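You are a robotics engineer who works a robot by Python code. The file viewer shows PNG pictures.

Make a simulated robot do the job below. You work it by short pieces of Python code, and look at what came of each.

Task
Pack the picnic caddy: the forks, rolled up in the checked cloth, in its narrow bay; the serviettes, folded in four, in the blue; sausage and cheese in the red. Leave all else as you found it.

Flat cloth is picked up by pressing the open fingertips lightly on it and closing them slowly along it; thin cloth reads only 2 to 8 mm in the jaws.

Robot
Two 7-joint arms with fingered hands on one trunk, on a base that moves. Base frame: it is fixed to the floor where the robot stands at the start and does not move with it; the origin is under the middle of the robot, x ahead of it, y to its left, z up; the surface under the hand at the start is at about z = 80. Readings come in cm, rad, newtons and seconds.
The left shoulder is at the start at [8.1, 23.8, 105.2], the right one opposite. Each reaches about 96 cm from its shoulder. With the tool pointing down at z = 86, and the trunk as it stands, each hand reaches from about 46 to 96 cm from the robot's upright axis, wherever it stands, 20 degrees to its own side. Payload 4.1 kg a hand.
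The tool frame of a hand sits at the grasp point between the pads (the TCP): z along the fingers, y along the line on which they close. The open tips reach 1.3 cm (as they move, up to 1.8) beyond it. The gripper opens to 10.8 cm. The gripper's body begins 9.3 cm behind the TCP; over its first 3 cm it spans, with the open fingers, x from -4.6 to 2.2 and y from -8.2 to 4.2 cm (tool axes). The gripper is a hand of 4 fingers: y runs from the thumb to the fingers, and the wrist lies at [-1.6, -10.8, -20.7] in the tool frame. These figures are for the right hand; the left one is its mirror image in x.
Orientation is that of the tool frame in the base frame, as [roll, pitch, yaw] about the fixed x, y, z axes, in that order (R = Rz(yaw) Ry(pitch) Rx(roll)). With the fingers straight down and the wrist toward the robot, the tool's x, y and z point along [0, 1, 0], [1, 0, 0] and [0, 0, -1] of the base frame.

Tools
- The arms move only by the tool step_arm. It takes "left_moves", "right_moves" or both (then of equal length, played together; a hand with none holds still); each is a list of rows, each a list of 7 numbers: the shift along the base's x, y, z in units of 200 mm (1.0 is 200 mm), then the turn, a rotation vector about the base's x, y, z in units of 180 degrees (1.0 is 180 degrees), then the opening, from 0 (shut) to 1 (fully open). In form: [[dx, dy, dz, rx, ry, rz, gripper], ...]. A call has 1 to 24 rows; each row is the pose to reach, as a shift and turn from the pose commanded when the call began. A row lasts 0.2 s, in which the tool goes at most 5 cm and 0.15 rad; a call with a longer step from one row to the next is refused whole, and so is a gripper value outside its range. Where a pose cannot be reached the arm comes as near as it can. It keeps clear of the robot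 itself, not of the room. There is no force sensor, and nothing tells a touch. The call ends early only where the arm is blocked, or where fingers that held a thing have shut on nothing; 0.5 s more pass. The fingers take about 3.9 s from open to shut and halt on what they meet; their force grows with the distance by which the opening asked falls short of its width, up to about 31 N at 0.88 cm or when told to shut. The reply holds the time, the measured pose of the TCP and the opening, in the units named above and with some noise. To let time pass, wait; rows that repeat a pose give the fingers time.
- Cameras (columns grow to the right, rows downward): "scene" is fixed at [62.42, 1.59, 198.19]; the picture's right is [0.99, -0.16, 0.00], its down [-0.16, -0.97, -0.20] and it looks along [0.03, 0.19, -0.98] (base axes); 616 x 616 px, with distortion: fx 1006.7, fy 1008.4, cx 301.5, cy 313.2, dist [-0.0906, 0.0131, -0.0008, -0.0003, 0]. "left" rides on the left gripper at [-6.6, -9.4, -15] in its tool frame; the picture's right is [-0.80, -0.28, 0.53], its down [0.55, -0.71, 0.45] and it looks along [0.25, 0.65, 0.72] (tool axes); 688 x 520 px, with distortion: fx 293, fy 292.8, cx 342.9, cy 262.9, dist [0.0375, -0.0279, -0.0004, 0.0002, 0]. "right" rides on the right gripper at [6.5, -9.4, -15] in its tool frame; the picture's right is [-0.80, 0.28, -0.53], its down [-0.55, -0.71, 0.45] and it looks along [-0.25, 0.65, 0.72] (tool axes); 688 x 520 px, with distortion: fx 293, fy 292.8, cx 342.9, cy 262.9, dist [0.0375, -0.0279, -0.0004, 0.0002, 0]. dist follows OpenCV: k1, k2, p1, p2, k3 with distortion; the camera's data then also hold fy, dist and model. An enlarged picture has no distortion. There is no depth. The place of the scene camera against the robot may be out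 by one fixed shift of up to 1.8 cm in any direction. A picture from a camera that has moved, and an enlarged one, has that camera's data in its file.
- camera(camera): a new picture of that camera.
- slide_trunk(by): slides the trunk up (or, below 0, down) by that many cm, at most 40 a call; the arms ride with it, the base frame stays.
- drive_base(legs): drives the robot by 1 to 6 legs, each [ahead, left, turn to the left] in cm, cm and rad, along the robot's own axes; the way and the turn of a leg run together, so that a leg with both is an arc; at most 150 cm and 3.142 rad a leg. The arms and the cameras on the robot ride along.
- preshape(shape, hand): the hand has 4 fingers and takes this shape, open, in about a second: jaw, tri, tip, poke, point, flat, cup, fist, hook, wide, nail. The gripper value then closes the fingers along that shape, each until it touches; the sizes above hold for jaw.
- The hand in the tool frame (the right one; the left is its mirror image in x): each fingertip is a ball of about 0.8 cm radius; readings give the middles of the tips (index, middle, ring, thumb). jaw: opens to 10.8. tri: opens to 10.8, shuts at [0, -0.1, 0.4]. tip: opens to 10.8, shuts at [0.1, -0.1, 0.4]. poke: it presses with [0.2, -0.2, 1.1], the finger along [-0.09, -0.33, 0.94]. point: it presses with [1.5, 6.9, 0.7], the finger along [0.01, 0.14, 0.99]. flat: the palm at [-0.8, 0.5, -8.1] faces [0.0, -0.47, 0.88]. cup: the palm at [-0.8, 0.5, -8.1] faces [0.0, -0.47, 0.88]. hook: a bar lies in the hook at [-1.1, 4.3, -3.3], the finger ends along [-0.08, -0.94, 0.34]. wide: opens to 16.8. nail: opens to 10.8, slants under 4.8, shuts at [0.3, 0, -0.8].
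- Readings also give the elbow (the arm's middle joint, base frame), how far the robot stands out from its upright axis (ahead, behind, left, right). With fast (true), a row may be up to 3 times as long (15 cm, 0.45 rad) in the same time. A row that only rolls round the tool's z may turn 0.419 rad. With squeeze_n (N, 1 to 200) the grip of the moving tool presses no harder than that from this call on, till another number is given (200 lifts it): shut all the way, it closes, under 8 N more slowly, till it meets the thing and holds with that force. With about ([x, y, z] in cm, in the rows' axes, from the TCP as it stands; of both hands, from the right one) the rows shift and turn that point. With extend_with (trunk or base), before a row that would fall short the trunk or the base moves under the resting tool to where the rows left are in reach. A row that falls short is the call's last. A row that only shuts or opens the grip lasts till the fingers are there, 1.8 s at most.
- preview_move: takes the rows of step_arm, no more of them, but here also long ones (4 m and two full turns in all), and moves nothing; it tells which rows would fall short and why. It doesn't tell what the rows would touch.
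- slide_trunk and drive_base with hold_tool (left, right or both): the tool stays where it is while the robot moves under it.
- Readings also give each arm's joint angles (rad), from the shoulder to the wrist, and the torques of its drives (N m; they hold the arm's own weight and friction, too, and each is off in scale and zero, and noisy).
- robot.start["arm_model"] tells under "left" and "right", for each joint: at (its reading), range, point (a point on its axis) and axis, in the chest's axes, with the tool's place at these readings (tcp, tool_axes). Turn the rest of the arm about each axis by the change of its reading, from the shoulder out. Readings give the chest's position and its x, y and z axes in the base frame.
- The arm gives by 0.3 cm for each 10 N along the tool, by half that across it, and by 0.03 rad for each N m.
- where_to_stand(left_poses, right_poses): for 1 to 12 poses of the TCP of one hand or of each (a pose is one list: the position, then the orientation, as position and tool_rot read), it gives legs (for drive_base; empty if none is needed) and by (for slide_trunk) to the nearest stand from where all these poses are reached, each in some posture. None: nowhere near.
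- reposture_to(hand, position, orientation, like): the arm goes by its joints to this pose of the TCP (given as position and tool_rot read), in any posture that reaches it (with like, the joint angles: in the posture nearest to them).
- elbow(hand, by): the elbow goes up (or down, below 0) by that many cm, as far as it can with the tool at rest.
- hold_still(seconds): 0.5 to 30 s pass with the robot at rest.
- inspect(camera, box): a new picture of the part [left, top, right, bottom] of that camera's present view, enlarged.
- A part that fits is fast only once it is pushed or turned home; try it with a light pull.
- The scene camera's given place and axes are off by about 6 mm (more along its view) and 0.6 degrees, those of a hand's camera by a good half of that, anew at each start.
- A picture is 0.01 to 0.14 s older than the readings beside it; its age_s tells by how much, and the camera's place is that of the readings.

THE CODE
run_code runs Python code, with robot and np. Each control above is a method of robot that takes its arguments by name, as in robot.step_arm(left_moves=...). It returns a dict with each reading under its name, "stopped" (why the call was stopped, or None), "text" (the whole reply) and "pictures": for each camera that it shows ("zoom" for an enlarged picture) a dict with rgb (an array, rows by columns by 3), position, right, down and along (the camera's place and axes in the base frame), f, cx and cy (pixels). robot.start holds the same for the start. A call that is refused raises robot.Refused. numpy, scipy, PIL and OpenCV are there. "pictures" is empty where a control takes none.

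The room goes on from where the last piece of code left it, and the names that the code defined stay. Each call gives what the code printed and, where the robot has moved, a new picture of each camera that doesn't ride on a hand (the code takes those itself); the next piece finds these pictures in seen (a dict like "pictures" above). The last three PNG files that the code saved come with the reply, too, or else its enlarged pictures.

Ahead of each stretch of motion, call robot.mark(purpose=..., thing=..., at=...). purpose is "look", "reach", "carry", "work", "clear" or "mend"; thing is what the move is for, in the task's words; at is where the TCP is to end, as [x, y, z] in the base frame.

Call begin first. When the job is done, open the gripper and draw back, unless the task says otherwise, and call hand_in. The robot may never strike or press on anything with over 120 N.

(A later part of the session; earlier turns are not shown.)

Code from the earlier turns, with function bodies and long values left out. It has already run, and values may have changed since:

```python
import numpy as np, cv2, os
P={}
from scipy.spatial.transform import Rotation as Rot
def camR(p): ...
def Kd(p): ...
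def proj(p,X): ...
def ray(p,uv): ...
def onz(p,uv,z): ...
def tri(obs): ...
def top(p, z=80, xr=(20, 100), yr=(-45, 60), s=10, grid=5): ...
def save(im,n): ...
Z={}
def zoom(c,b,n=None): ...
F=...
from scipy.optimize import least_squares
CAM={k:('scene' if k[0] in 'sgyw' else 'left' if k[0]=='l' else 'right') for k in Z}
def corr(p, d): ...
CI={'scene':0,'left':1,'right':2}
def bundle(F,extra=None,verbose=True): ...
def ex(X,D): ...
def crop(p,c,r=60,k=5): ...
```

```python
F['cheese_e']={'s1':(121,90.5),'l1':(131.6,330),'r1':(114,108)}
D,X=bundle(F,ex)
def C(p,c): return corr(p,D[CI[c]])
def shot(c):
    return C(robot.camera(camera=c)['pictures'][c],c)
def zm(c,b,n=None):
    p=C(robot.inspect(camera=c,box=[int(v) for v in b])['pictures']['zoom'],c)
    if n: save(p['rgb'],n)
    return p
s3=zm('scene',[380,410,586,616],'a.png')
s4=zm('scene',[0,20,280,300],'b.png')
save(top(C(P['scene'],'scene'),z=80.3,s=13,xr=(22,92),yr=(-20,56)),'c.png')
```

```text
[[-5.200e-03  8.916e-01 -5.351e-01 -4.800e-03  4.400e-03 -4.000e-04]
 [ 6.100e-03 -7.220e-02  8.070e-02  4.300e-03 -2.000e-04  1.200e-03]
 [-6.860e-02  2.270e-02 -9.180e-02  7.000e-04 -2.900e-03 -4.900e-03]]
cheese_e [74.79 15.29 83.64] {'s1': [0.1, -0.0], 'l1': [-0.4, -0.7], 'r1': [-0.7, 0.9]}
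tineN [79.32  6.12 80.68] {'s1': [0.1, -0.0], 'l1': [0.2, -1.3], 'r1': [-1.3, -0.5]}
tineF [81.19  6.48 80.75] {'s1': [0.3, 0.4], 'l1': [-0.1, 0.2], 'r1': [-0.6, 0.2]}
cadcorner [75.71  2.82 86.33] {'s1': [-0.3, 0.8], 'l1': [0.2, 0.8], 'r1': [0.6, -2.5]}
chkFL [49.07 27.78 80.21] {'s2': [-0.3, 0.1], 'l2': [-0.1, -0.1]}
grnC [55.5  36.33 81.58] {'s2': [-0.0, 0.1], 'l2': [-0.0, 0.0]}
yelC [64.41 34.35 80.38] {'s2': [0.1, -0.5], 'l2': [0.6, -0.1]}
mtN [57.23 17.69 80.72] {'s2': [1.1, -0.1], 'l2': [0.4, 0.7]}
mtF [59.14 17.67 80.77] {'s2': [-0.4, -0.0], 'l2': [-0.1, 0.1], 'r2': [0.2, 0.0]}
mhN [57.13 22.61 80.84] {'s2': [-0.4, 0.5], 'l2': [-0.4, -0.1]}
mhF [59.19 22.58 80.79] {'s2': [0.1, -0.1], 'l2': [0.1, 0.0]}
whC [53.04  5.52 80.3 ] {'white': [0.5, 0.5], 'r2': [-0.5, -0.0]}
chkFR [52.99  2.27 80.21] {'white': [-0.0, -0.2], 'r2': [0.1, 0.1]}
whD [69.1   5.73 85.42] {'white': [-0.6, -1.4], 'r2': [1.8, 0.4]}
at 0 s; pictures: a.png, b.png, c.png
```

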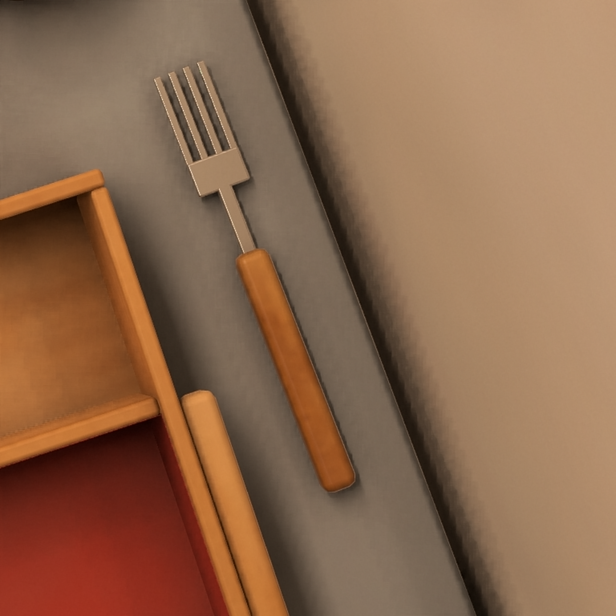

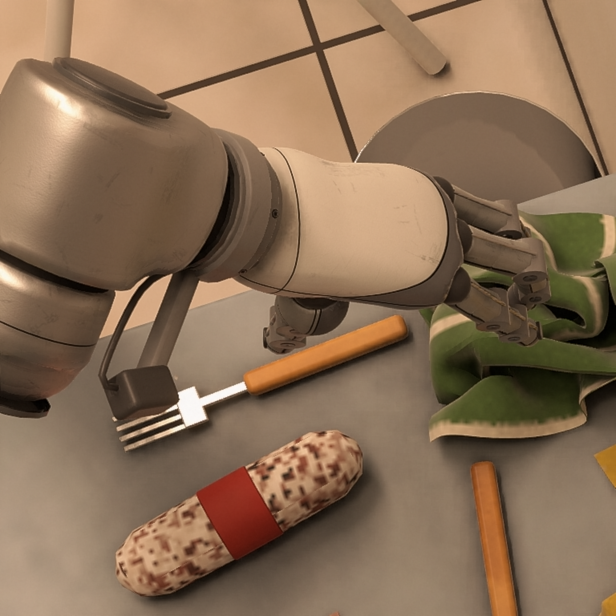

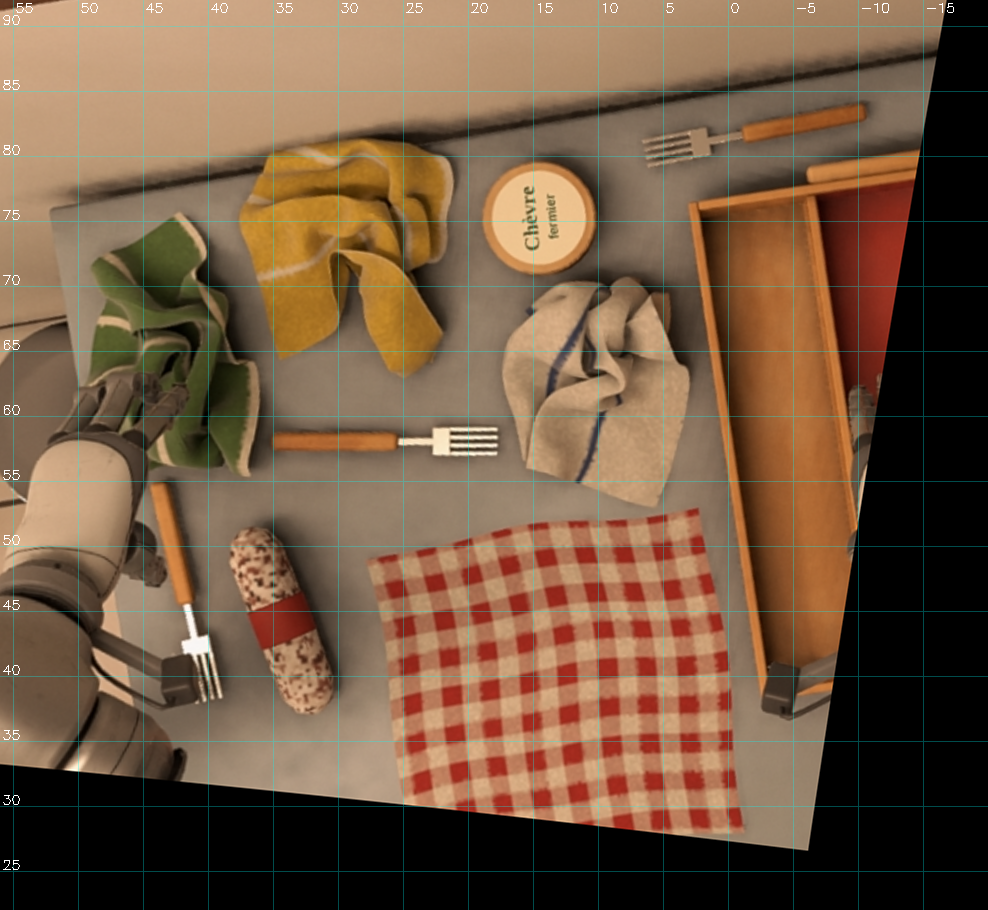

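```python
np.set_printoptions(precision=2,suppress=True,linewidth=160)
print('far fork handle',onz(s3,[(253,252),(339,489)],81.0),'tines',onz(s3,[(180,70)],80.7))
e=onz(s3,[(247,0),(477,616)],80.1);print('back edge',e, np.degrees(np.arctan2(e[1,0]-e[0,0],-(e[1,1]-e[0,1]))))
print('gap far side',onz(s3,[(262,0),(492,616)],80.1))
print('caddy rim outer',onz(s3,[(101,169),(250,616)],86.3),'handle',onz(s3,[(214,393),(288,616)],85.5))
print('mid fork',onz(Z['s2'] if 0 else C(Z['s2'],'scene'),[(449,213),(473,393)],81.0))
print('left fork',onz(s4,[(406,325),(247,385)],81.0),onz(s4,[(122,439)],80.7))
print('sausage',onz(s4,[(360,449),(119,575),(245,468),(281,529)],82.2))
ps=C(P['scene'],'scene')
print('checked',onz(ps,[(152,299.5),(215.5,506),(8,570),(0,346)],80.2))
print('caddy near corner',onz(ps,[(100,568)],86.3))
print('table left edge',onz(ps,[(339,78),(240,108),(90,158)],80.1))
pr=C(P['right'],'right')
print('caddy from right cam',onz(pr,[(267,149),(326,195),(291,316),(229,519),(443,519),(437,366),(48,519),(60,519)],86.3))
# wall top
print(ray(ps,[(440,0),(616,440)]))
```

```text
far fork handle [[ 81.74  -1.16  81.  ]
 [ 83.3  -10.56  81.  ]] tines [[80.28  6.31 80.7 ]]
back edge [[ 83.56   8.66  80.1 ]
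 [ 87.8  -16.19  80.1 ]] 9.669173600846625
gap far side [[ 84.16   8.57  80.1 ]
 [ 88.37 -16.28  80.1 ]]
caddy rim outer [[ 75.79   2.87  86.3 ]
 [ 78.23 -13.96  86.3 ]] handle [[ 78.55  -5.96  85.5 ]
 [ 79.73 -14.29  85.5 ]]
mid fork [[58.24 34.82 81.  ]
 [58.07 25.28 81.  ]]
left fork [[55.08 43.46 81.  ]
 [45.78 41.38 81.  ]] [[38.43 39.47 80.7 ]]
sausage [[51.65 36.3  82.2 ]
 [37.69 31.33 82.2 ]
 [45.24 36.24 82.2 ]
 [46.76 32.48 82.2 ]]
checked [[49.   27.71 80.2 ]
 [52.98  2.35 80.2 ]
 [28.16 -1.18 80.2 ]
 [30.17 25.01 80.2 ]]
caddy near corner [[39.98 -2.39 86.3 ]]
table left edge [[76.   52.22 80.1 ]
 [63.07 50.22 80.1 ]
 [43.71 46.73 80.1 ]]
caddy from right cam [[ 75.81   2.68  86.3 ]
 [ 75.63  -6.1   86.3 ]
 [ 58.66  -8.95  86.3 ]
 [ 44.6  -11.11  86.3 ]
 [ 49.51 -29.41  86.3 ]
 [ 62.9  -27.19  86.3 ]
 [ 41.8   -2.2   86.3 ]
 [ 42.01  -2.71  86.3 ]]
[[ 0.21  0.44 -0.87]
 [ 0.31  0.01 -0.95]]
at 0 s; pictures: none, as the robot has not moved
```

```python
hs=zm('scene',[110,65,260,215],'a.png')
hl=zm('left',[170,165,570,467],'b.png')
hr=zm('right',[150,160,550,462],'c.png')
```

```text
at 0 s; pictures: a.png, b.png, c.png
```

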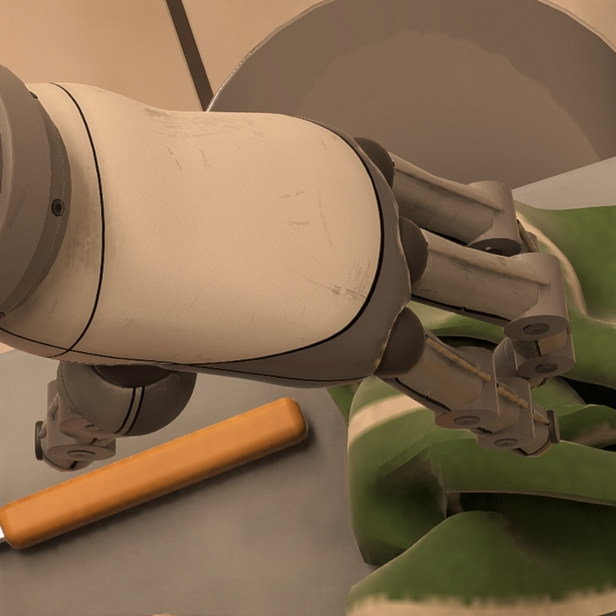

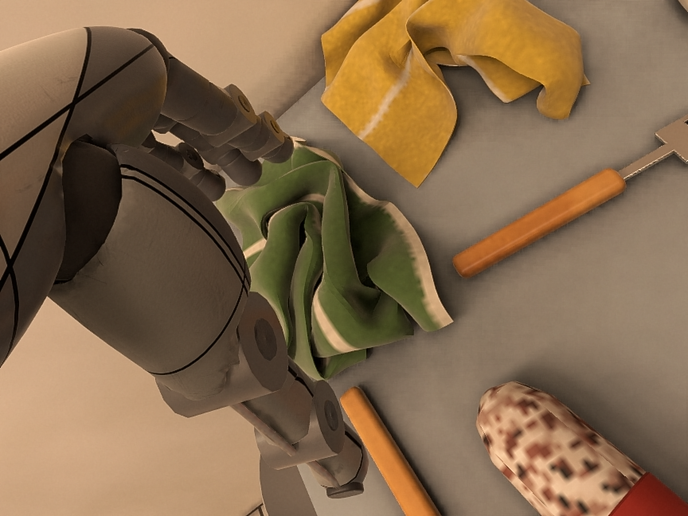

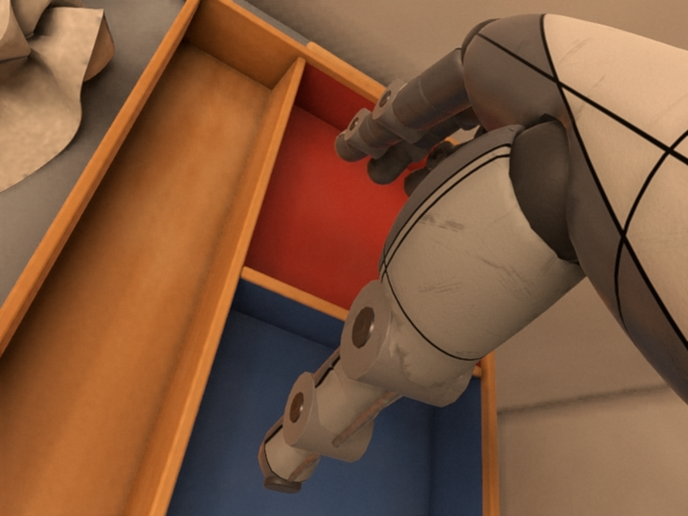

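```python
S=robot.start
def Rm(rpy): return Rot.from_euler('xyz',rpy).as_matrix()
Rl=Rm(S['left_tool_rot']);pl=np.array(S['left_position'])
for n,a,b in [('iPIP',(466,420),(244,104)),('iDIP',(507,441),(275,127)),('tIP',(82,453),(331,415)),('tnail',(40,441),(345,489)),('inail',(555,427),(297,141)),('iMCP',(405,342),(150,45))]:
    Xp,e=tri([(hs,a),(hl,b)]); print(n,(Xp-pl)@Rl,e)
def onplane_tool(p,uv,x,R,t):
    v=ray(p,uv)@R;o=(np.array(p['position'])-t)@R
    return o+v*((x-o[0])/v[:,0])[:,None]
print('tMCP',onplane_tool(hl,[(265,339)],-0.6,Rl,pl))
print('thumb outline',onplane_tool(hl,[(50,297),(155,375),(175,415),(262,450),(325,487)],0.5,Rl,pl))
for t in S['left_fingertips']:
    w=pl+Rl@np.array(t); print(t,proj(hs,w),proj(hl,w))
Rr=Rm(S['right_tool_rot']);prr=np.array(S['right_position'])
for t in S['right_fingertips']:
    w=prr+Rr@np.array(t); print(t,proj(hr,w))
```

```text
iPIP [-1.78  4.75 -4.02] [0.03, 0.03]
iDIP [-1.59  5.69 -1.38] [0.04, 0.04]
tIP [-0.36 -5.39 -2.07] [0.04, 0.04]
tnail [ 0.91 -6.69 -0.01] [0.04, 0.04]
inail [-0.96  7.    1.17] [0.48, 0.48]
iMCP [-1.39  3.68 -8.57] [0.24, 0.24]
tMCP [[-0.6  -3.91 -4.71]]
thumb outline [[ 0.5  -3.67 -9.77]
 [ 0.5  -4.72 -7.35]
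 [ 0.5  -5.46 -6.92]
 [ 0.5  -5.99 -4.21]
 [ 0.5  -6.75 -1.8 ]]
[-0.89, 6.16, 0.42] [524.84 437.52] [282.01 150.04]
[1.06, 6.2, 0.4] [515.47 369.3 ] [247.67 173.28]
[2.86, 6.2, -0.04] [504.57 301.26] [211.44 190.66]
[0.71, -6.11, 0.19] [ 64.5  448.36] [345.9 464.7]
[0.95, 6.1, 0.41] [346.8  155.54]
[-1.03, 6.2, 0.42] [381.33 178.47]
[-2.82, 6.2, 0.01] [416.64 195.93]
[-0.67, -6.1, 0.2] [283.23 463.1 ]
at 0 s; pictures: none, as the robot has not moved
```

```python
AM=S['arm_model']
A_T=np.radians(9.67)
RT=Rot.from_euler('z',A_T).as_matrix()
def T2B(p): return np.asarray(p,float)@RT.T
def B2T(p): return np.asarray(p,float)@RT
R0=np.array([[0,1,0],[1,0,0],[0,0,-1.]]).T
def ori(yaw=0,tilt=0,lean=0):
    # yaw (deg) against the table; tilt>0: fingertips point ahead (top toward the wrist side); lean>0: top leans to the hand's left
    return RT@Rot.from_euler('z',yaw,degrees=True).as_matrix()@Rot.from_euler('x',-lean,degrees=True).as_matrix()@Rot.from_euler('y',-tilt,degrees=True).as_matrix()@R0
def rpy(R): return Rot.from_matrix(R).as_euler('xyz')
def fk(h,q,full=False):
    m=AM[h];R=np.eye(3);t=np.zeros(3);pts=[];axs=[]
    for i in range(7):
        a=np.array(m['axis'][i]);p=np.array(m['point'][i])
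        pts.append(R@p+t);axs.append(R@a)
        Ri=Rot.from_rotvec(a*(q[i]-m['at'][i])).as_matrix()
        t=R@(p-Ri@p)+t;R=R@Ri
    tcp=R@np.array(m['tcp'])+t;Rt=R@np.array(m['tool_axes']).T
    return (tcp,Rt,np.array(pts),np.array(axs)) if full else (tcp,Rt)
def ik(h,p,R,q0,it=80):
    q=np.array(q0,float);lo,hi=np.array(AM[h]['range']).T;mid=(lo+hi)/2;half=(hi-lo)/2
    for k in range(it):
        t,Rt,pts,axs=fk(h,q,True)
        e=np.r_[(p-t)/30,Rot.from_matrix(R@Rt.T).as_rotvec()]
        J=np.vstack([np.cross(axs,t-pts).T/30,axs.T])
        Ji=J.T@np.linalg.inv(J@J.T+1e-3*np.eye(6))
        g=-((q-mid)/half)**7*0.15
        dq=Ji@e+((np.eye(7)-Ji@J)@g if k<it-15 else 0)
        dq*=min(1,0.3/np.abs(dq).max());q=np.clip(q+dq,lo+.02,hi-.02)
    return q,np.linalg.norm(e[:3])*30,np.linalg.norm(e[3:])
def chest(base,dz=0):
    Rb=Rot.from_euler('z',base[2]).as_matrix()
    return np.array([base[0],base[1],104.93+dz])+Rb@np.array([.4,0,0]),Rb
def reach(h,pT,R,base,dz=0,q0=None):
    c,Rb=chest(base,dz)
    q,ep,er=ik(h,(T2B(pT)-c)@Rb,Rb.T@R,AM[h]['at'] if q0 is None else q0)
    el=fk(h,q,True)[2][3]@Rb.T+c
    return q,ep,er,el
print('wall at floor',B2T(onz(ps,[(241.5,2.5),(275,96)],0)))
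tests=[('left',[29,16,81.3],ori()),('right',[29,-3,81.3],ori()),('left',[52,16,81.3],ori()),('right',[52,-3,81.3],ori()),('right',[80.4,-16,81.3],ori(0,8)),('left',[56,34,81.3],ori(-87)),('left',[62,18,81.3],ori(-10)),('left',[79,29,81.3],ori(0,10)),('left',[56,-14,86],ori(-90)),('right',[56,-14,86],ori(90)),('right',[48,-28,83],ori()),('right',[66,-28,83],ori()),('left',[50,19,112],ori(0,30)),('right',[50,-5,112],ori(0,30))]
for bu,dz in [(-10,0),(-10,8),(-14,0),(-14,8),(-18,0)]:
    b=T2B([bu,4,0]);base=(b[0],b[1],A_T)
    print(bu,dz,[round(reach(h,p,R,base,dz)[1],1) for h,p,R in tests])
```

```text
wall at floor [[84.65 94.85  0.  ]
 [84.6  72.05  0.  ]]
-10 0 [np.float64(14.7), np.float64(0.0), np.float64(0.0), np.float64(0.0), np.float64(0.0), np.float64(0.0), np.float64(0.0), np.float64(0.0), np.float64(0.0), np.float64(5.4), np.float64(0.0), np.float64(0.0), np.float64(0.0), np.float64(0.0)]
-10 8 [np.float64(1.0), np.float64(0.0), np.float64(0.0), np.float64(0.0), np.float64(0.0), np.float64(0.0), np.float64(0.0), np.float64(0.0), np.float64(0.0), np.float64(5.9), np.float64(0.0), np.float64(0.0), np.float64(0.0), np.float64(0.0)]
-14 0 [np.float64(10.4), np.float64(0.0), np.float64(0.0), np.float64(0.0), np.float64(1.8), np.float64(0.0), np.float64(0.0), np.float64(0.0), np.float64(0.0), np.float64(6.2), np.float64(0.0), np.float64(0.0), np.float64(0.0), np.float64(0.0)]
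-14 8 [np.float64(2.6), np.float64(0.0), np.float64(0.0), np.float64(0.0), np.float64(3.1), np.float64(0.0), np.float64(0.0), np.float64(0.0), np.float64(0.0), np.float64(6.7), np.float64(0.0), np.float64(0.0), np.float64(0.0), np.float64(0.0)]
-18 0 [np.float64(5.6), np.float64(0.0), np.float64(0.0), np.float64(0.0), np.float64(9.9), np.float64(0.0), np.float64(0.0), np.float64(2.3), np.float64(0.1), np.float64(8.1), np.float64(0.0), np.float64(0.0), np.float64(0.0), np.float64(0.0)]
at 0 s; pictures: none, as the robot has not moved
```

```python
def rowto(p0,R0_,p,R,g):
    return list((np.asarray(p)-p0)/20)+list(Rot.from_matrix(R@R0_.T).as_rotvec()/np.pi)+[g]
cur={'left':(np.array(S['left_position']),Rm(S['left_tool_rot'])),'right':(np.array(S['right_position']),Rm(S['right_tool_rot']))}
def prev_at(h,pT,R,base,dz=0):
    Rb=Rot.from_euler('z',base[2]).as_matrix()
    p=(T2B(pT)-np.array([base[0],base[1],dz]))@Rb
    r=robot.preview_move(**{h+'_moves':[rowto(*cur[h],p,Rb.T@R,1)]})
    return r
b=T2B([-14,4,0]);base=(b[0],b[1],A_T)
for h,p,R in tests:
    r=prev_at(h,p,R,base); print(h,p,r['text'][:420].replace('\n',' | '))
print(r.keys())
```

```text
left [29, 16, 81.3] left hand would fall short: row 1 (row 1: joint 4, 6 at its end (1 is at the shoulder); short by 21.1 cm and 0.0 rad; another posture of the arm reaches the last pose; with extend_with the robot looks for a place from which the rows are in reach) | left fingertips at the last pose, as now bent (base frame): [[49.0, 11.0, 81.0], [49.1, 12.9, 81.0], [49.1, 14.7, 81.4], [36.8, 12.6, 81.2]]
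right [29, -3, 81.3] every row is in reach | right fingertips at the last pose, as now bent (base frame): [[49.0, -6.2, 81.0], [49.1, -8.1, 81.0], [49.1, -9.9, 81.4], [36.8, -7.8, 81.2]]
left [52, 16, 81.3] every row is in reach | left fingertips at the last pose, as now bent (base frame): [[72.0, 11.0, 81.0], [72.1, 12.9, 81.0], [72.1, 14.7, 81.4], [59.8, 12.6, 81.2]]
right [52, -3, 81.3] every row is in reach | right fingertips at the last pose, as now bent (base frame): [[72.0, -6.2, 81.0], [72.1, -8.1, 81.0], [72.1, -9.9, 81.4], [59.8, -7.8, 81.2]]
right [80.4, -16, 81.3] right hand would fall short: row 1 (row 1: joint 7 at its end (1 is at the shoulder); short by 1.2 cm and 0.0 rad; another posture of the arm reaches the last pose; with extend_with the robot looks for a place from which the rows are in reach) | right fingertips at the last pose, as now bent (base frame): [[100.4, -19.2, 81.8], [100.5, -21.1, 81.8], [100.4, -22.9, 82.2], [88.3, -20.8, 80.3]]
left [56, 34, 81.3] every row is in reach | left fingertips at the last pose, as now bent (base frame): [[69.3, 23.8, 81.0], [71.2, 23.8, 81.0], [73.0, 23.9, 81.4], [70.3, 36.0, 81.2]]
left [62, 18, 81.3] every row is in reach | left fingertips at the last pose, as now bent (base frame): [[81.7, 12.0, 81.0], [82.2, 13.8, 81.0], [82.5, 15.6, 81.4], [70.0, 15.7, 81.2]]
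left [79, 29, 81.3] every row is in reach | left fingertips at the last pose, as now bent (base frame): [[99.0, 24.0, 82.1], [99.1, 25.9, 82.1], [99.0, 27.7, 82.5], [86.9, 25.6, 80.2]]
left [56, -14, 86] every row is in reach | left fingertips at the last pose, as now bent (base frame): [[69.0, -24.2, 85.7], [70.9, -24.3, 85.7], [72.7, -24.3, 86.1], [70.6, -12.0, 85.9]]
right [56, -14, 86] right hand would fall short: row 1 (row 1: joint 7 at its end (1 is at the shoulder); short by 9.9 cm and 0.82 rad; another posture of the arm reaches the last pose; with extend_with the robot looks for a place from which the rows are in reach) | right fingertips at the last pose, as now bent (base frame): [[69.0, -12.0, 85.7], [70.9, -11.9, 85.7], [72.7, -11.9, 86.1], [70.6, -24.2, 85.9]]
right [48, -28, 83] every row is in reach | right fingertips at the last pose, as now bent (base frame): [[68.0, -31.2, 82.7], [68.1, -33.1, 82.7], [68.1, -34.9, 83.1], [55.8, -32.8, 82.9]]
right [66, -28, 83] every row is in reach | right fingertips at the last pose, as now bent (base frame): [[86.0, -31.2, 82.7], [86.1, -33.1, 82.7], [86.1, -34.9, 83.1], [73.8, -32.8, 82.9]]
left [50, 19, 112] every row is in reach | left fingertips at the last pose, as now bent (base frame): [[69.4, 14.0, 114.8], [69.5, 15.9, 114.9], [69.3, 17.7, 115.2], [58.7, 15.6, 108.9]]
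right [50, -5, 112] every row is in reach | right fingertips at the last pose, as now bent (base frame): [[69.4, -8.2, 114.8], [69.5, -10.1, 114.8], [69.3, -11.9, 115.2], [58.7, -9.8, 108.8]]
dict_keys(['stopped', 'text', 'every row is in reach', 'right fingertips at the last pose, as now bent (base frame)', 'pictures'])
at 0 s; pictures: scene
```

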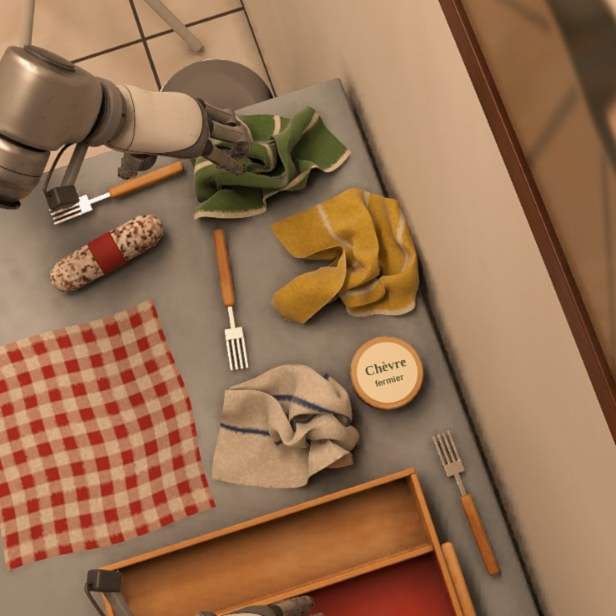

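```python
def pose(pT,R): return [float(v) for v in np.r_[T2B(pT),rpy(R)]]
r=robot.where_to_stand(left_poses=[pose(p,R) for h,p,R in tests if h=='left' and p[0]<70],right_poses=[pose(p,R) for h,p,R in tests if h=='right' and p!=[56,-14,86]])
print(r['text'])
```

```text
legs: [[0.0, -7.5, 0.0], [0.0, 0.0, 0.262]]
by: 20.0
at 0 s; pictures: scene
```

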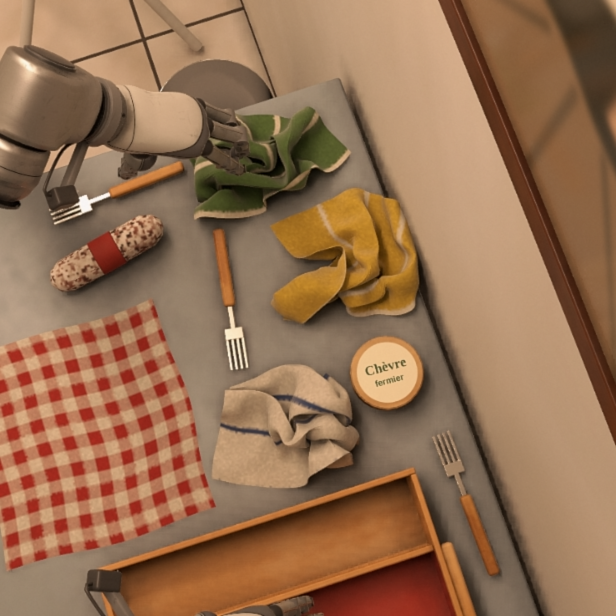

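```python
def margin(h,q):
    lo,hi=np.array(AM[h]['range']).T
    m=np.minimum(q-lo,hi-q); return m.min(),int(m.argmin())+1
seeds={'left':[AM['left']['at'],[0.8,0.5,0.3,1.5,0.3,-1.2,0.3],[1.2,0.9,0.9,1.6,1.6,-1.4,1.5],[0.4,0.4,0,1.5,0,-1.,0]],
       'right':[AM['right']['at'],[0.508,1.079,0.009,2.302,-1.04,1.796,-0.777],[0.8,0.5,-0.3,1.5,-0.3,1.2,-0.3],[0.4,0.4,0,1.5,0,1.,0]]}
def best(h,pT,R,base,dz):
    out=[]
    for q0 in seeds[h]:
        q,ep,er,el=reach(h,pT,R,base,dz,q0)
        out.append(((margin(h,q)[0] if ep<.3 and er<.02 else -ep),margin(h,q)[1],q,el))
    return max(out,key=lambda t:t[0])
for bu,dz in [(0,15),(0,25),(-5,10),(-5,15),(-5,20),(-9,10),(-9,15),(-9,20)]:
    b=T2B([bu,3,0]);base=(b[0],b[1],A_T)
    print(bu,dz,' '.join('%5.2f/%d'%best(h,p,R,base,dz)[:2] for h,p,R in tests))
```

```text
0 15 -2.47/4  0.09/4  0.34/6  0.39/5  0.65/5  0.70/6  0.55/4  0.95/2  0.66/2  0.87/3  0.31/4  0.67/5 -2.22/2  0.04/4
0 25  0.21/4  0.32/4  0.53/4  0.46/2  0.60/5  0.76/6  0.77/4  0.84/2  0.59/2  0.87/3  0.37/4  0.80/6 -2.84/4  0.08/4
-5 10 -2.70/4  0.07/4  0.32/4  0.52/5  0.68/7  0.65/6  0.63/4  0.95/2  0.65/2  0.91/3  0.41/4  0.70/7 -0.35/6  0.20/4
-5 15  0.02/4  0.15/4  0.42/4  0.44/5  0.68/7  0.68/6  0.71/4  0.90/2  0.62/2  0.91/3  0.45/5  0.76/7  0.05/4  0.16/4
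-5 20  0.13/4  0.25/4  0.53/4  0.45/2  0.59/7  0.70/6  0.81/6  0.84/2  0.58/2  0.91/3  0.37/4  0.75/5  0.04/4  0.16/4
-9 10 -0.49/4  0.13/4  0.44/4  0.56/5  0.54/2  0.63/6  0.70/6  0.89/2  0.60/2  0.94/3  0.53/4  0.63/6  0.04/6  0.31/4
-9 15  0.08/4  0.20/4  0.53/6  0.48/5  0.51/2  0.65/6  0.77/6  0.83/2  0.57/2  0.94/3  0.50/5  0.70/6  0.14/6  0.27/4
-9 20  0.19/4  0.30/4  0.62/6  0.45/2  0.33/4  0.68/6  0.86/6  0.70/4  0.53/2  0.94/3  0.48/4  0.80/6  0.14/4  0.26/4
at 0 s; pictures: none, as the robot has not moved
```

```python
LAST={}
def upd(r,sync=True):
    global LAST
    LAST=r
    if sync:
        for h in ('left','right'): cur[h]=(np.array(r[h+'_position']),Rm(r[h+'_tool_rot']))
def show(r=None):
    r=r or LAST
    print('t',r.get('time'),'stopped',r['stopped'],'base',r.get('robot x, y, heading'),'chest z',r['chest position'][2])
    for h in ('left','right'):
        print(h,'T',B2T(r[h+'_position']),'rot',np.array(r[h+'_tool_rot']).round(3).tolist(),'gap',r[h+'_finger_gap'],'q',np.array(r[h+'_joint angles']),'elbow',B2T(r[h+'_elbow']).round(0))
robot.mark(purpose='reach',thing='forks',at=[38,49,111.5])
r=robot.slide_trunk(by=18);upd(r);show()
r=robot.drive_base(legs=[[-10.2,2.0,0.171]]);upd(r);show()
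print(r['text'])
pl1=shot('left');pr1=shot('right');ps1=shot('scene')
def big(p,k=2): return cv2.resize(p['rgb'],None,fx=k,fy=k,interpolation=cv2.INTER_CUBIC)
save(big(pl1),'a.png');save(big(pr1),'b.png')
```

```text
t 2.8 stopped None base [0.0, 0.16, -0.002] chest z 122.87
left T [ 61.2   28.54 111.41] rot [-3.138, 0.004, 1.572] gap 10.75 q [ 0.51  1.08 -0.01  2.3   1.04 -1.8   0.78] elbow [ 33.  51. 110.]
right T [ 52.93 -19.03 113.35] rot [-3.138, 0.004, 1.571] gap 10.79 q [ 1.46  0.96 -0.94  2.03 -1.98  1.67 -1.84] elbow [ 33. -51. 129.]
t 4.6 stopped None base [-10.28, 1.27, 0.178] chest z 122.87
left T [ 45.3   41.68 111.43] rot [-3.136, 0.004, 1.751] gap 10.77 q [ 0.51  1.08 -0.01  2.3   1.04 -1.8   0.78] elbow [ 14.  59. 110.]
right T [ 45.58  -6.61 113.35] rot [-3.138, 0.002, 1.747] gap 10.79 q [ 1.46  0.96 -0.94  2.03 -1.98  1.67 -1.84] elbow [ 32. -41. 129.]
time: 4.6
left_position: [37.65, 48.7, 111.43]
left_tool_rot: [-3.136, 0.004, 1.751]
left_finger_gap: 10.77
left_shape: jaw
left_fingertips: [[-0.89, 6.16, 0.42], [1.06, 6.2, 0.4], [2.86, 6.2, -0.04], [0.71, -6.11, 0.19]]
left_joint angles: [0.51, 1.08, -0.009, 2.302, 1.042, -1.796, 0.777]
left_joint torques: [14.36, 13.43, 8.17, 1.28, -1.1, 0.51, 0.02]
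left_elbow: [3.5, 60.6, 109.9]
right_position: [46.04, 1.14, 113.35]
right_tool_rot: [-3.138, 0.002, 1.747]
right_finger_gap: 10.79
right_shape: jaw
right_fingertips: [[0.95, 6.1, 0.41], [-1.03, 6.2, 0.42], [-2.82, 6.2, 0.01], [-0.67, -6.1, 0.2]]
right_joint angles: [1.457, 0.956, -0.941, 2.026, -1.979, 1.674, -1.845]
right_joint torques: [27.87, 8.88, 15.57, -3.31, 0.43, -0.02, -0.15]
right_elbow: [38.0, -35.2, 129.4]
trunk travel left (down, up): [-73.6, 20.4]
robot x, y, heading: [-10.28, 1.27, 0.178]
stands out: [64.0, 29.0, 65.0, 52.0]
chest position: [-9.77, 1.25, 122.87]
chest axes: [[0.9842, 0.1769, -0.0044], [-0.1769, 0.9842, -0.0005], [0.0042, 0.0013, 1.0]]
at 5 s; pictures: scene, a.png, b.png
```

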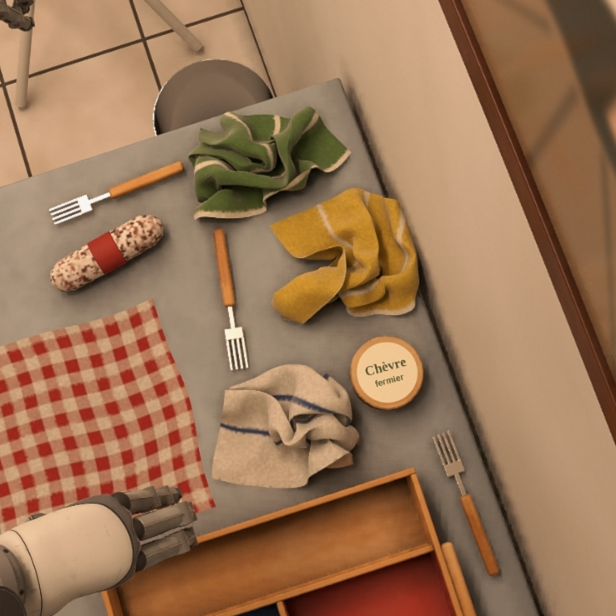

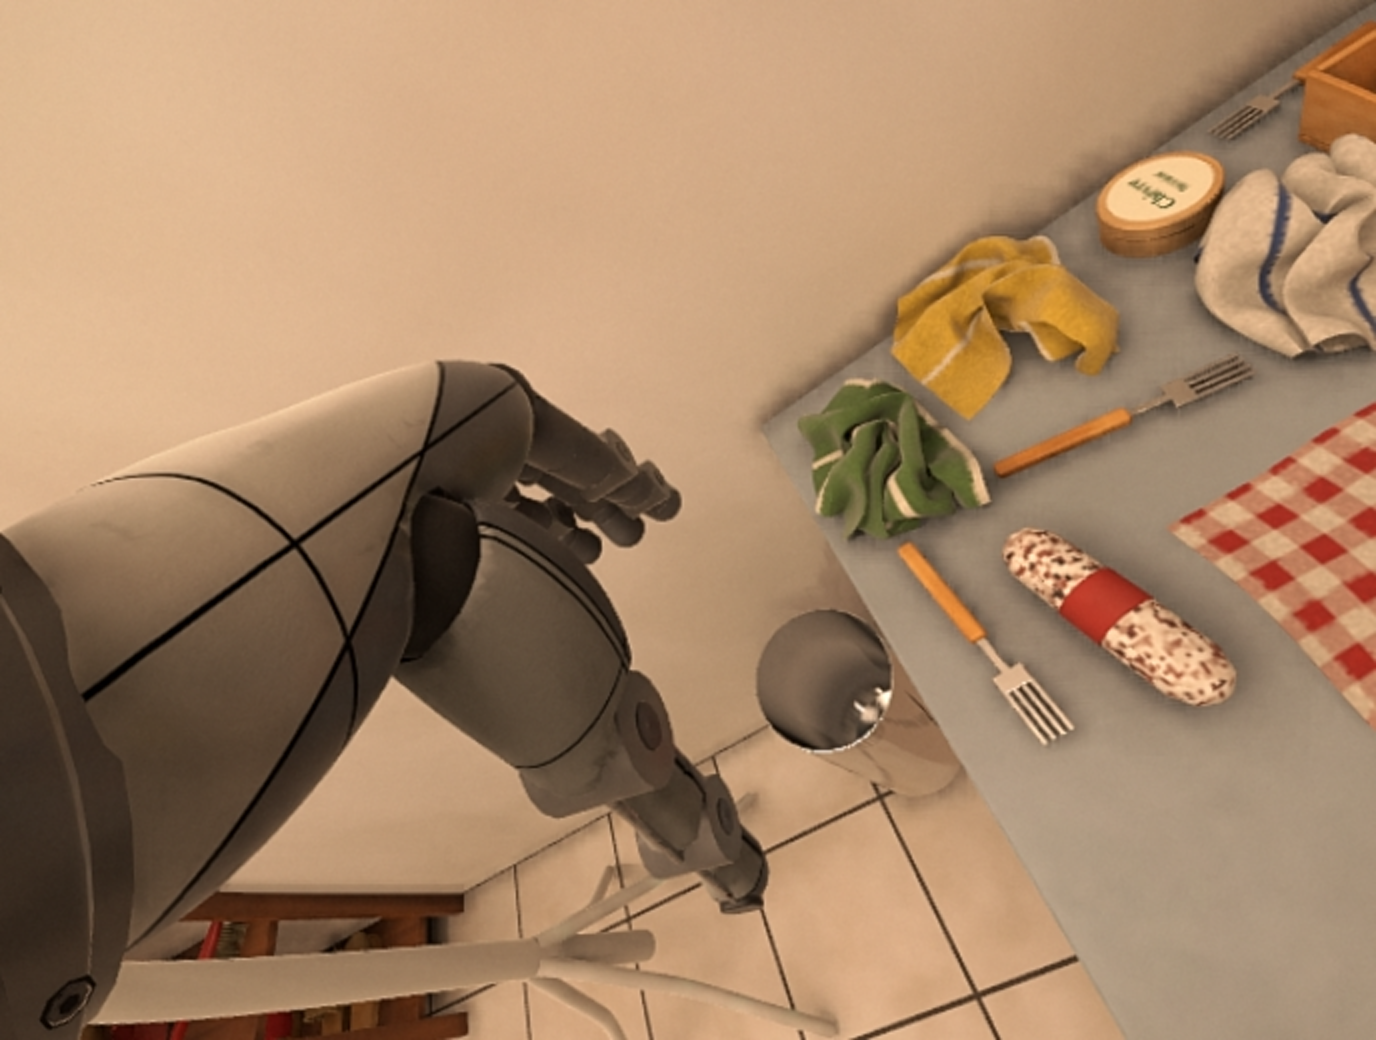

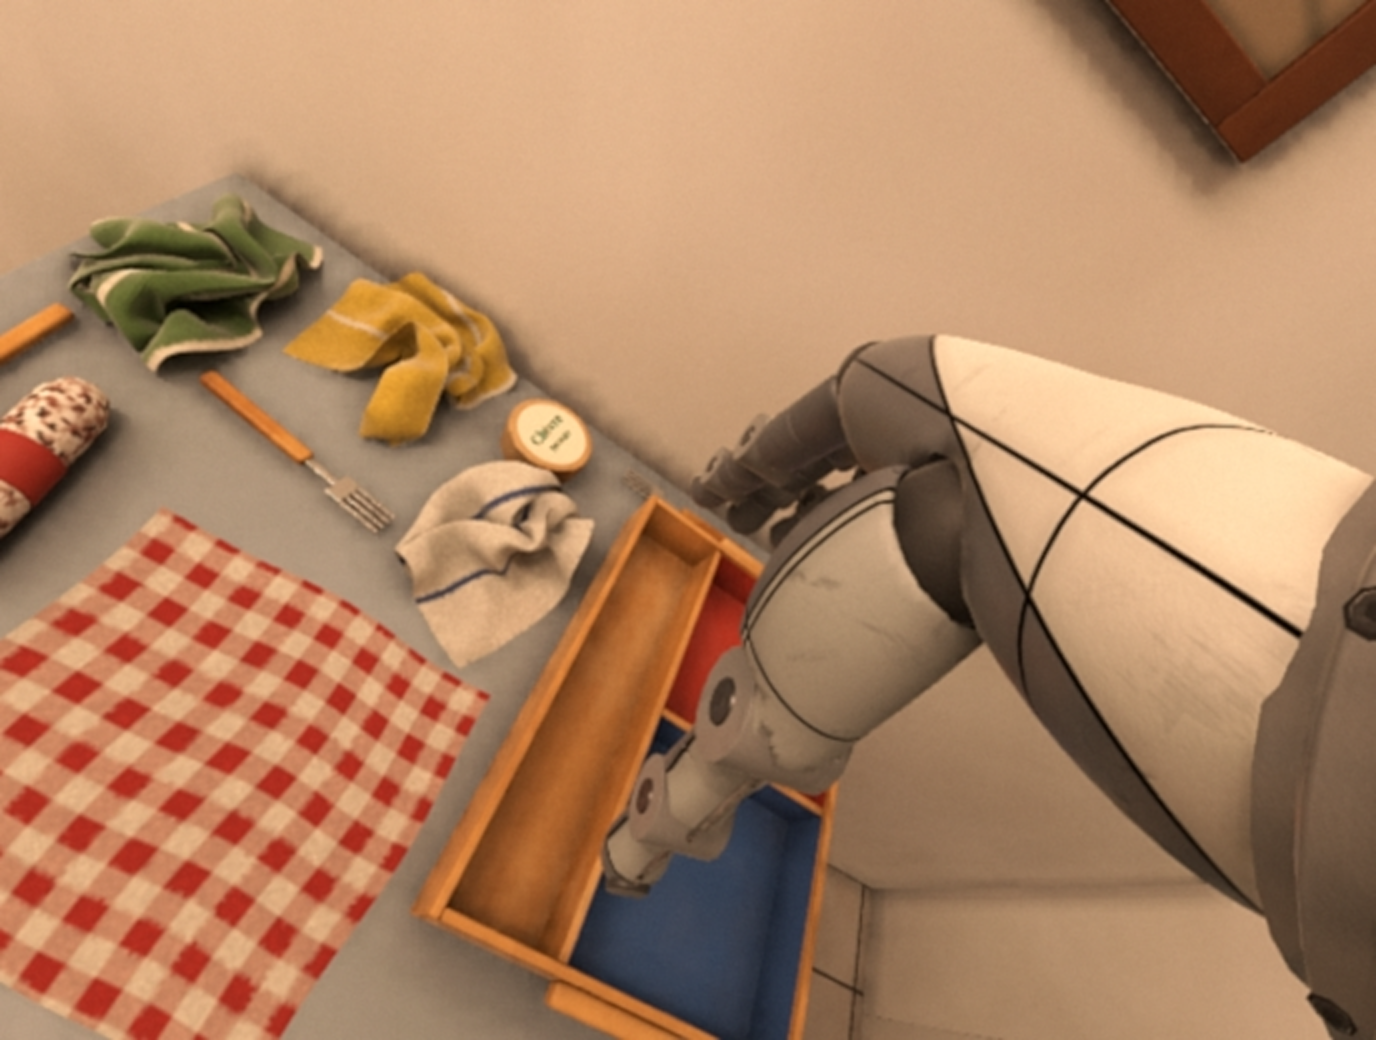

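```python
def topT(p,z=80.2,ur=(20,88),vr=(-42,44),s=12,grid=5,pts=None):
    us=np.arange(ur[1],ur[0],-1/s); vs=np.arange(vr[1],vr[0],-1/s)
    V,U=np.meshgrid(vs,us)
    uv=proj(p,T2B(np.stack([U,V,np.full_like(U,z)],-1))).astype(np.float32)
    im=np.ascontiguousarray(cv2.remap(p['rgb'],uv[...,0],uv[...,1],cv2.INTER_CUBIC))
    if grid:
        ov=im.copy()
        gu=range(int(np.ceil(ur[0]/grid)*grid),int(ur[1])+1,grid);gv=range(int(np.ceil(vr[0]/grid)*grid),int(vr[1])+1,grid)
        for x in gu: r=int(round((ur[1]-x)*s)); cv2.line(ov,(0,r),(im.shape[1],r),(0,255,255),1)
        for y in gv: c=int(round((vr[1]-y)*s)); cv2.line(ov,(c,0),(c,im.shape[0]),(0,255,255),1)
        im=cv2.addWeighted(ov,0.3,im,0.7,0)
        for x in gu: cv2.putText(im,str(x),(2,int(round((ur[1]-x)*s))-2),0,0.45,(255,255,255),1)
        for y in gv: cv2.putText(im,str(y),(int(round((vr[1]-y)*s))+2,12),0,0.45,(255,255,255),1)
    for q in (pts or []):
        cv2.circle(im,(int(round((vr[1]-q[1])*s)),int(round((ur[1]-q[0])*s))),4,(255,0,255),1)
    return im
save(topT(ps1),'a.png');save(topT(pr1),'b.png')
Z['l3']=robot.inspect(camera='left',box=[440,130,688,390])['pictures']['zoom'];CAM['l3']='left'
Z['r3']=robot.inspect(camera='right',box=[60,160,340,370])['pictures']['zoom'];CAM['r3']='right'
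save(np.hstack([cv2.copyMakeBorder(Z[k]['rgb'],0,700-Z[k]['rgb'].shape[0],0,0,0) for k in('l3','r3')]),'c.png')
for k in ('l3','r3'):
    print(k,Z[k]['rgb'].shape,{n:proj(C(Z[k],CAM[k]),X[n]).round(1).tolist() for n in ['chkFL','chkFR','mtN','mtF','grnC','yelC','whC','cadcorner']})
```

```text
l3 (516, 688, 3) {'chkFL': [373.3, 265.5], 'chkFR': [825.4, 30.3], 'mtN': [461.6, 113.3], 'mtF': [443.4, 96.2], 'grnC': [204.2, 238.4], 'yelC': [184.4, 159.3], 'whC': [749.2, 59.0], 'cadcorner': [532.6, -194.3]}
r3 (516, 688, 3) {'chkFL': [59.3, 230.1], 'chkFR': [452.5, 459.7], 'mtN': [315.1, 258.5], 'mtF': [337.5, 241.3], 'grnC': [46.0, 61.6], 'yelC': [203.9, 39.2], 'whC': [414.4, 426.8], 'cadcorner': [654.2, 213.2]}
at 5 s; pictures: a.png, b.png, c.png
```

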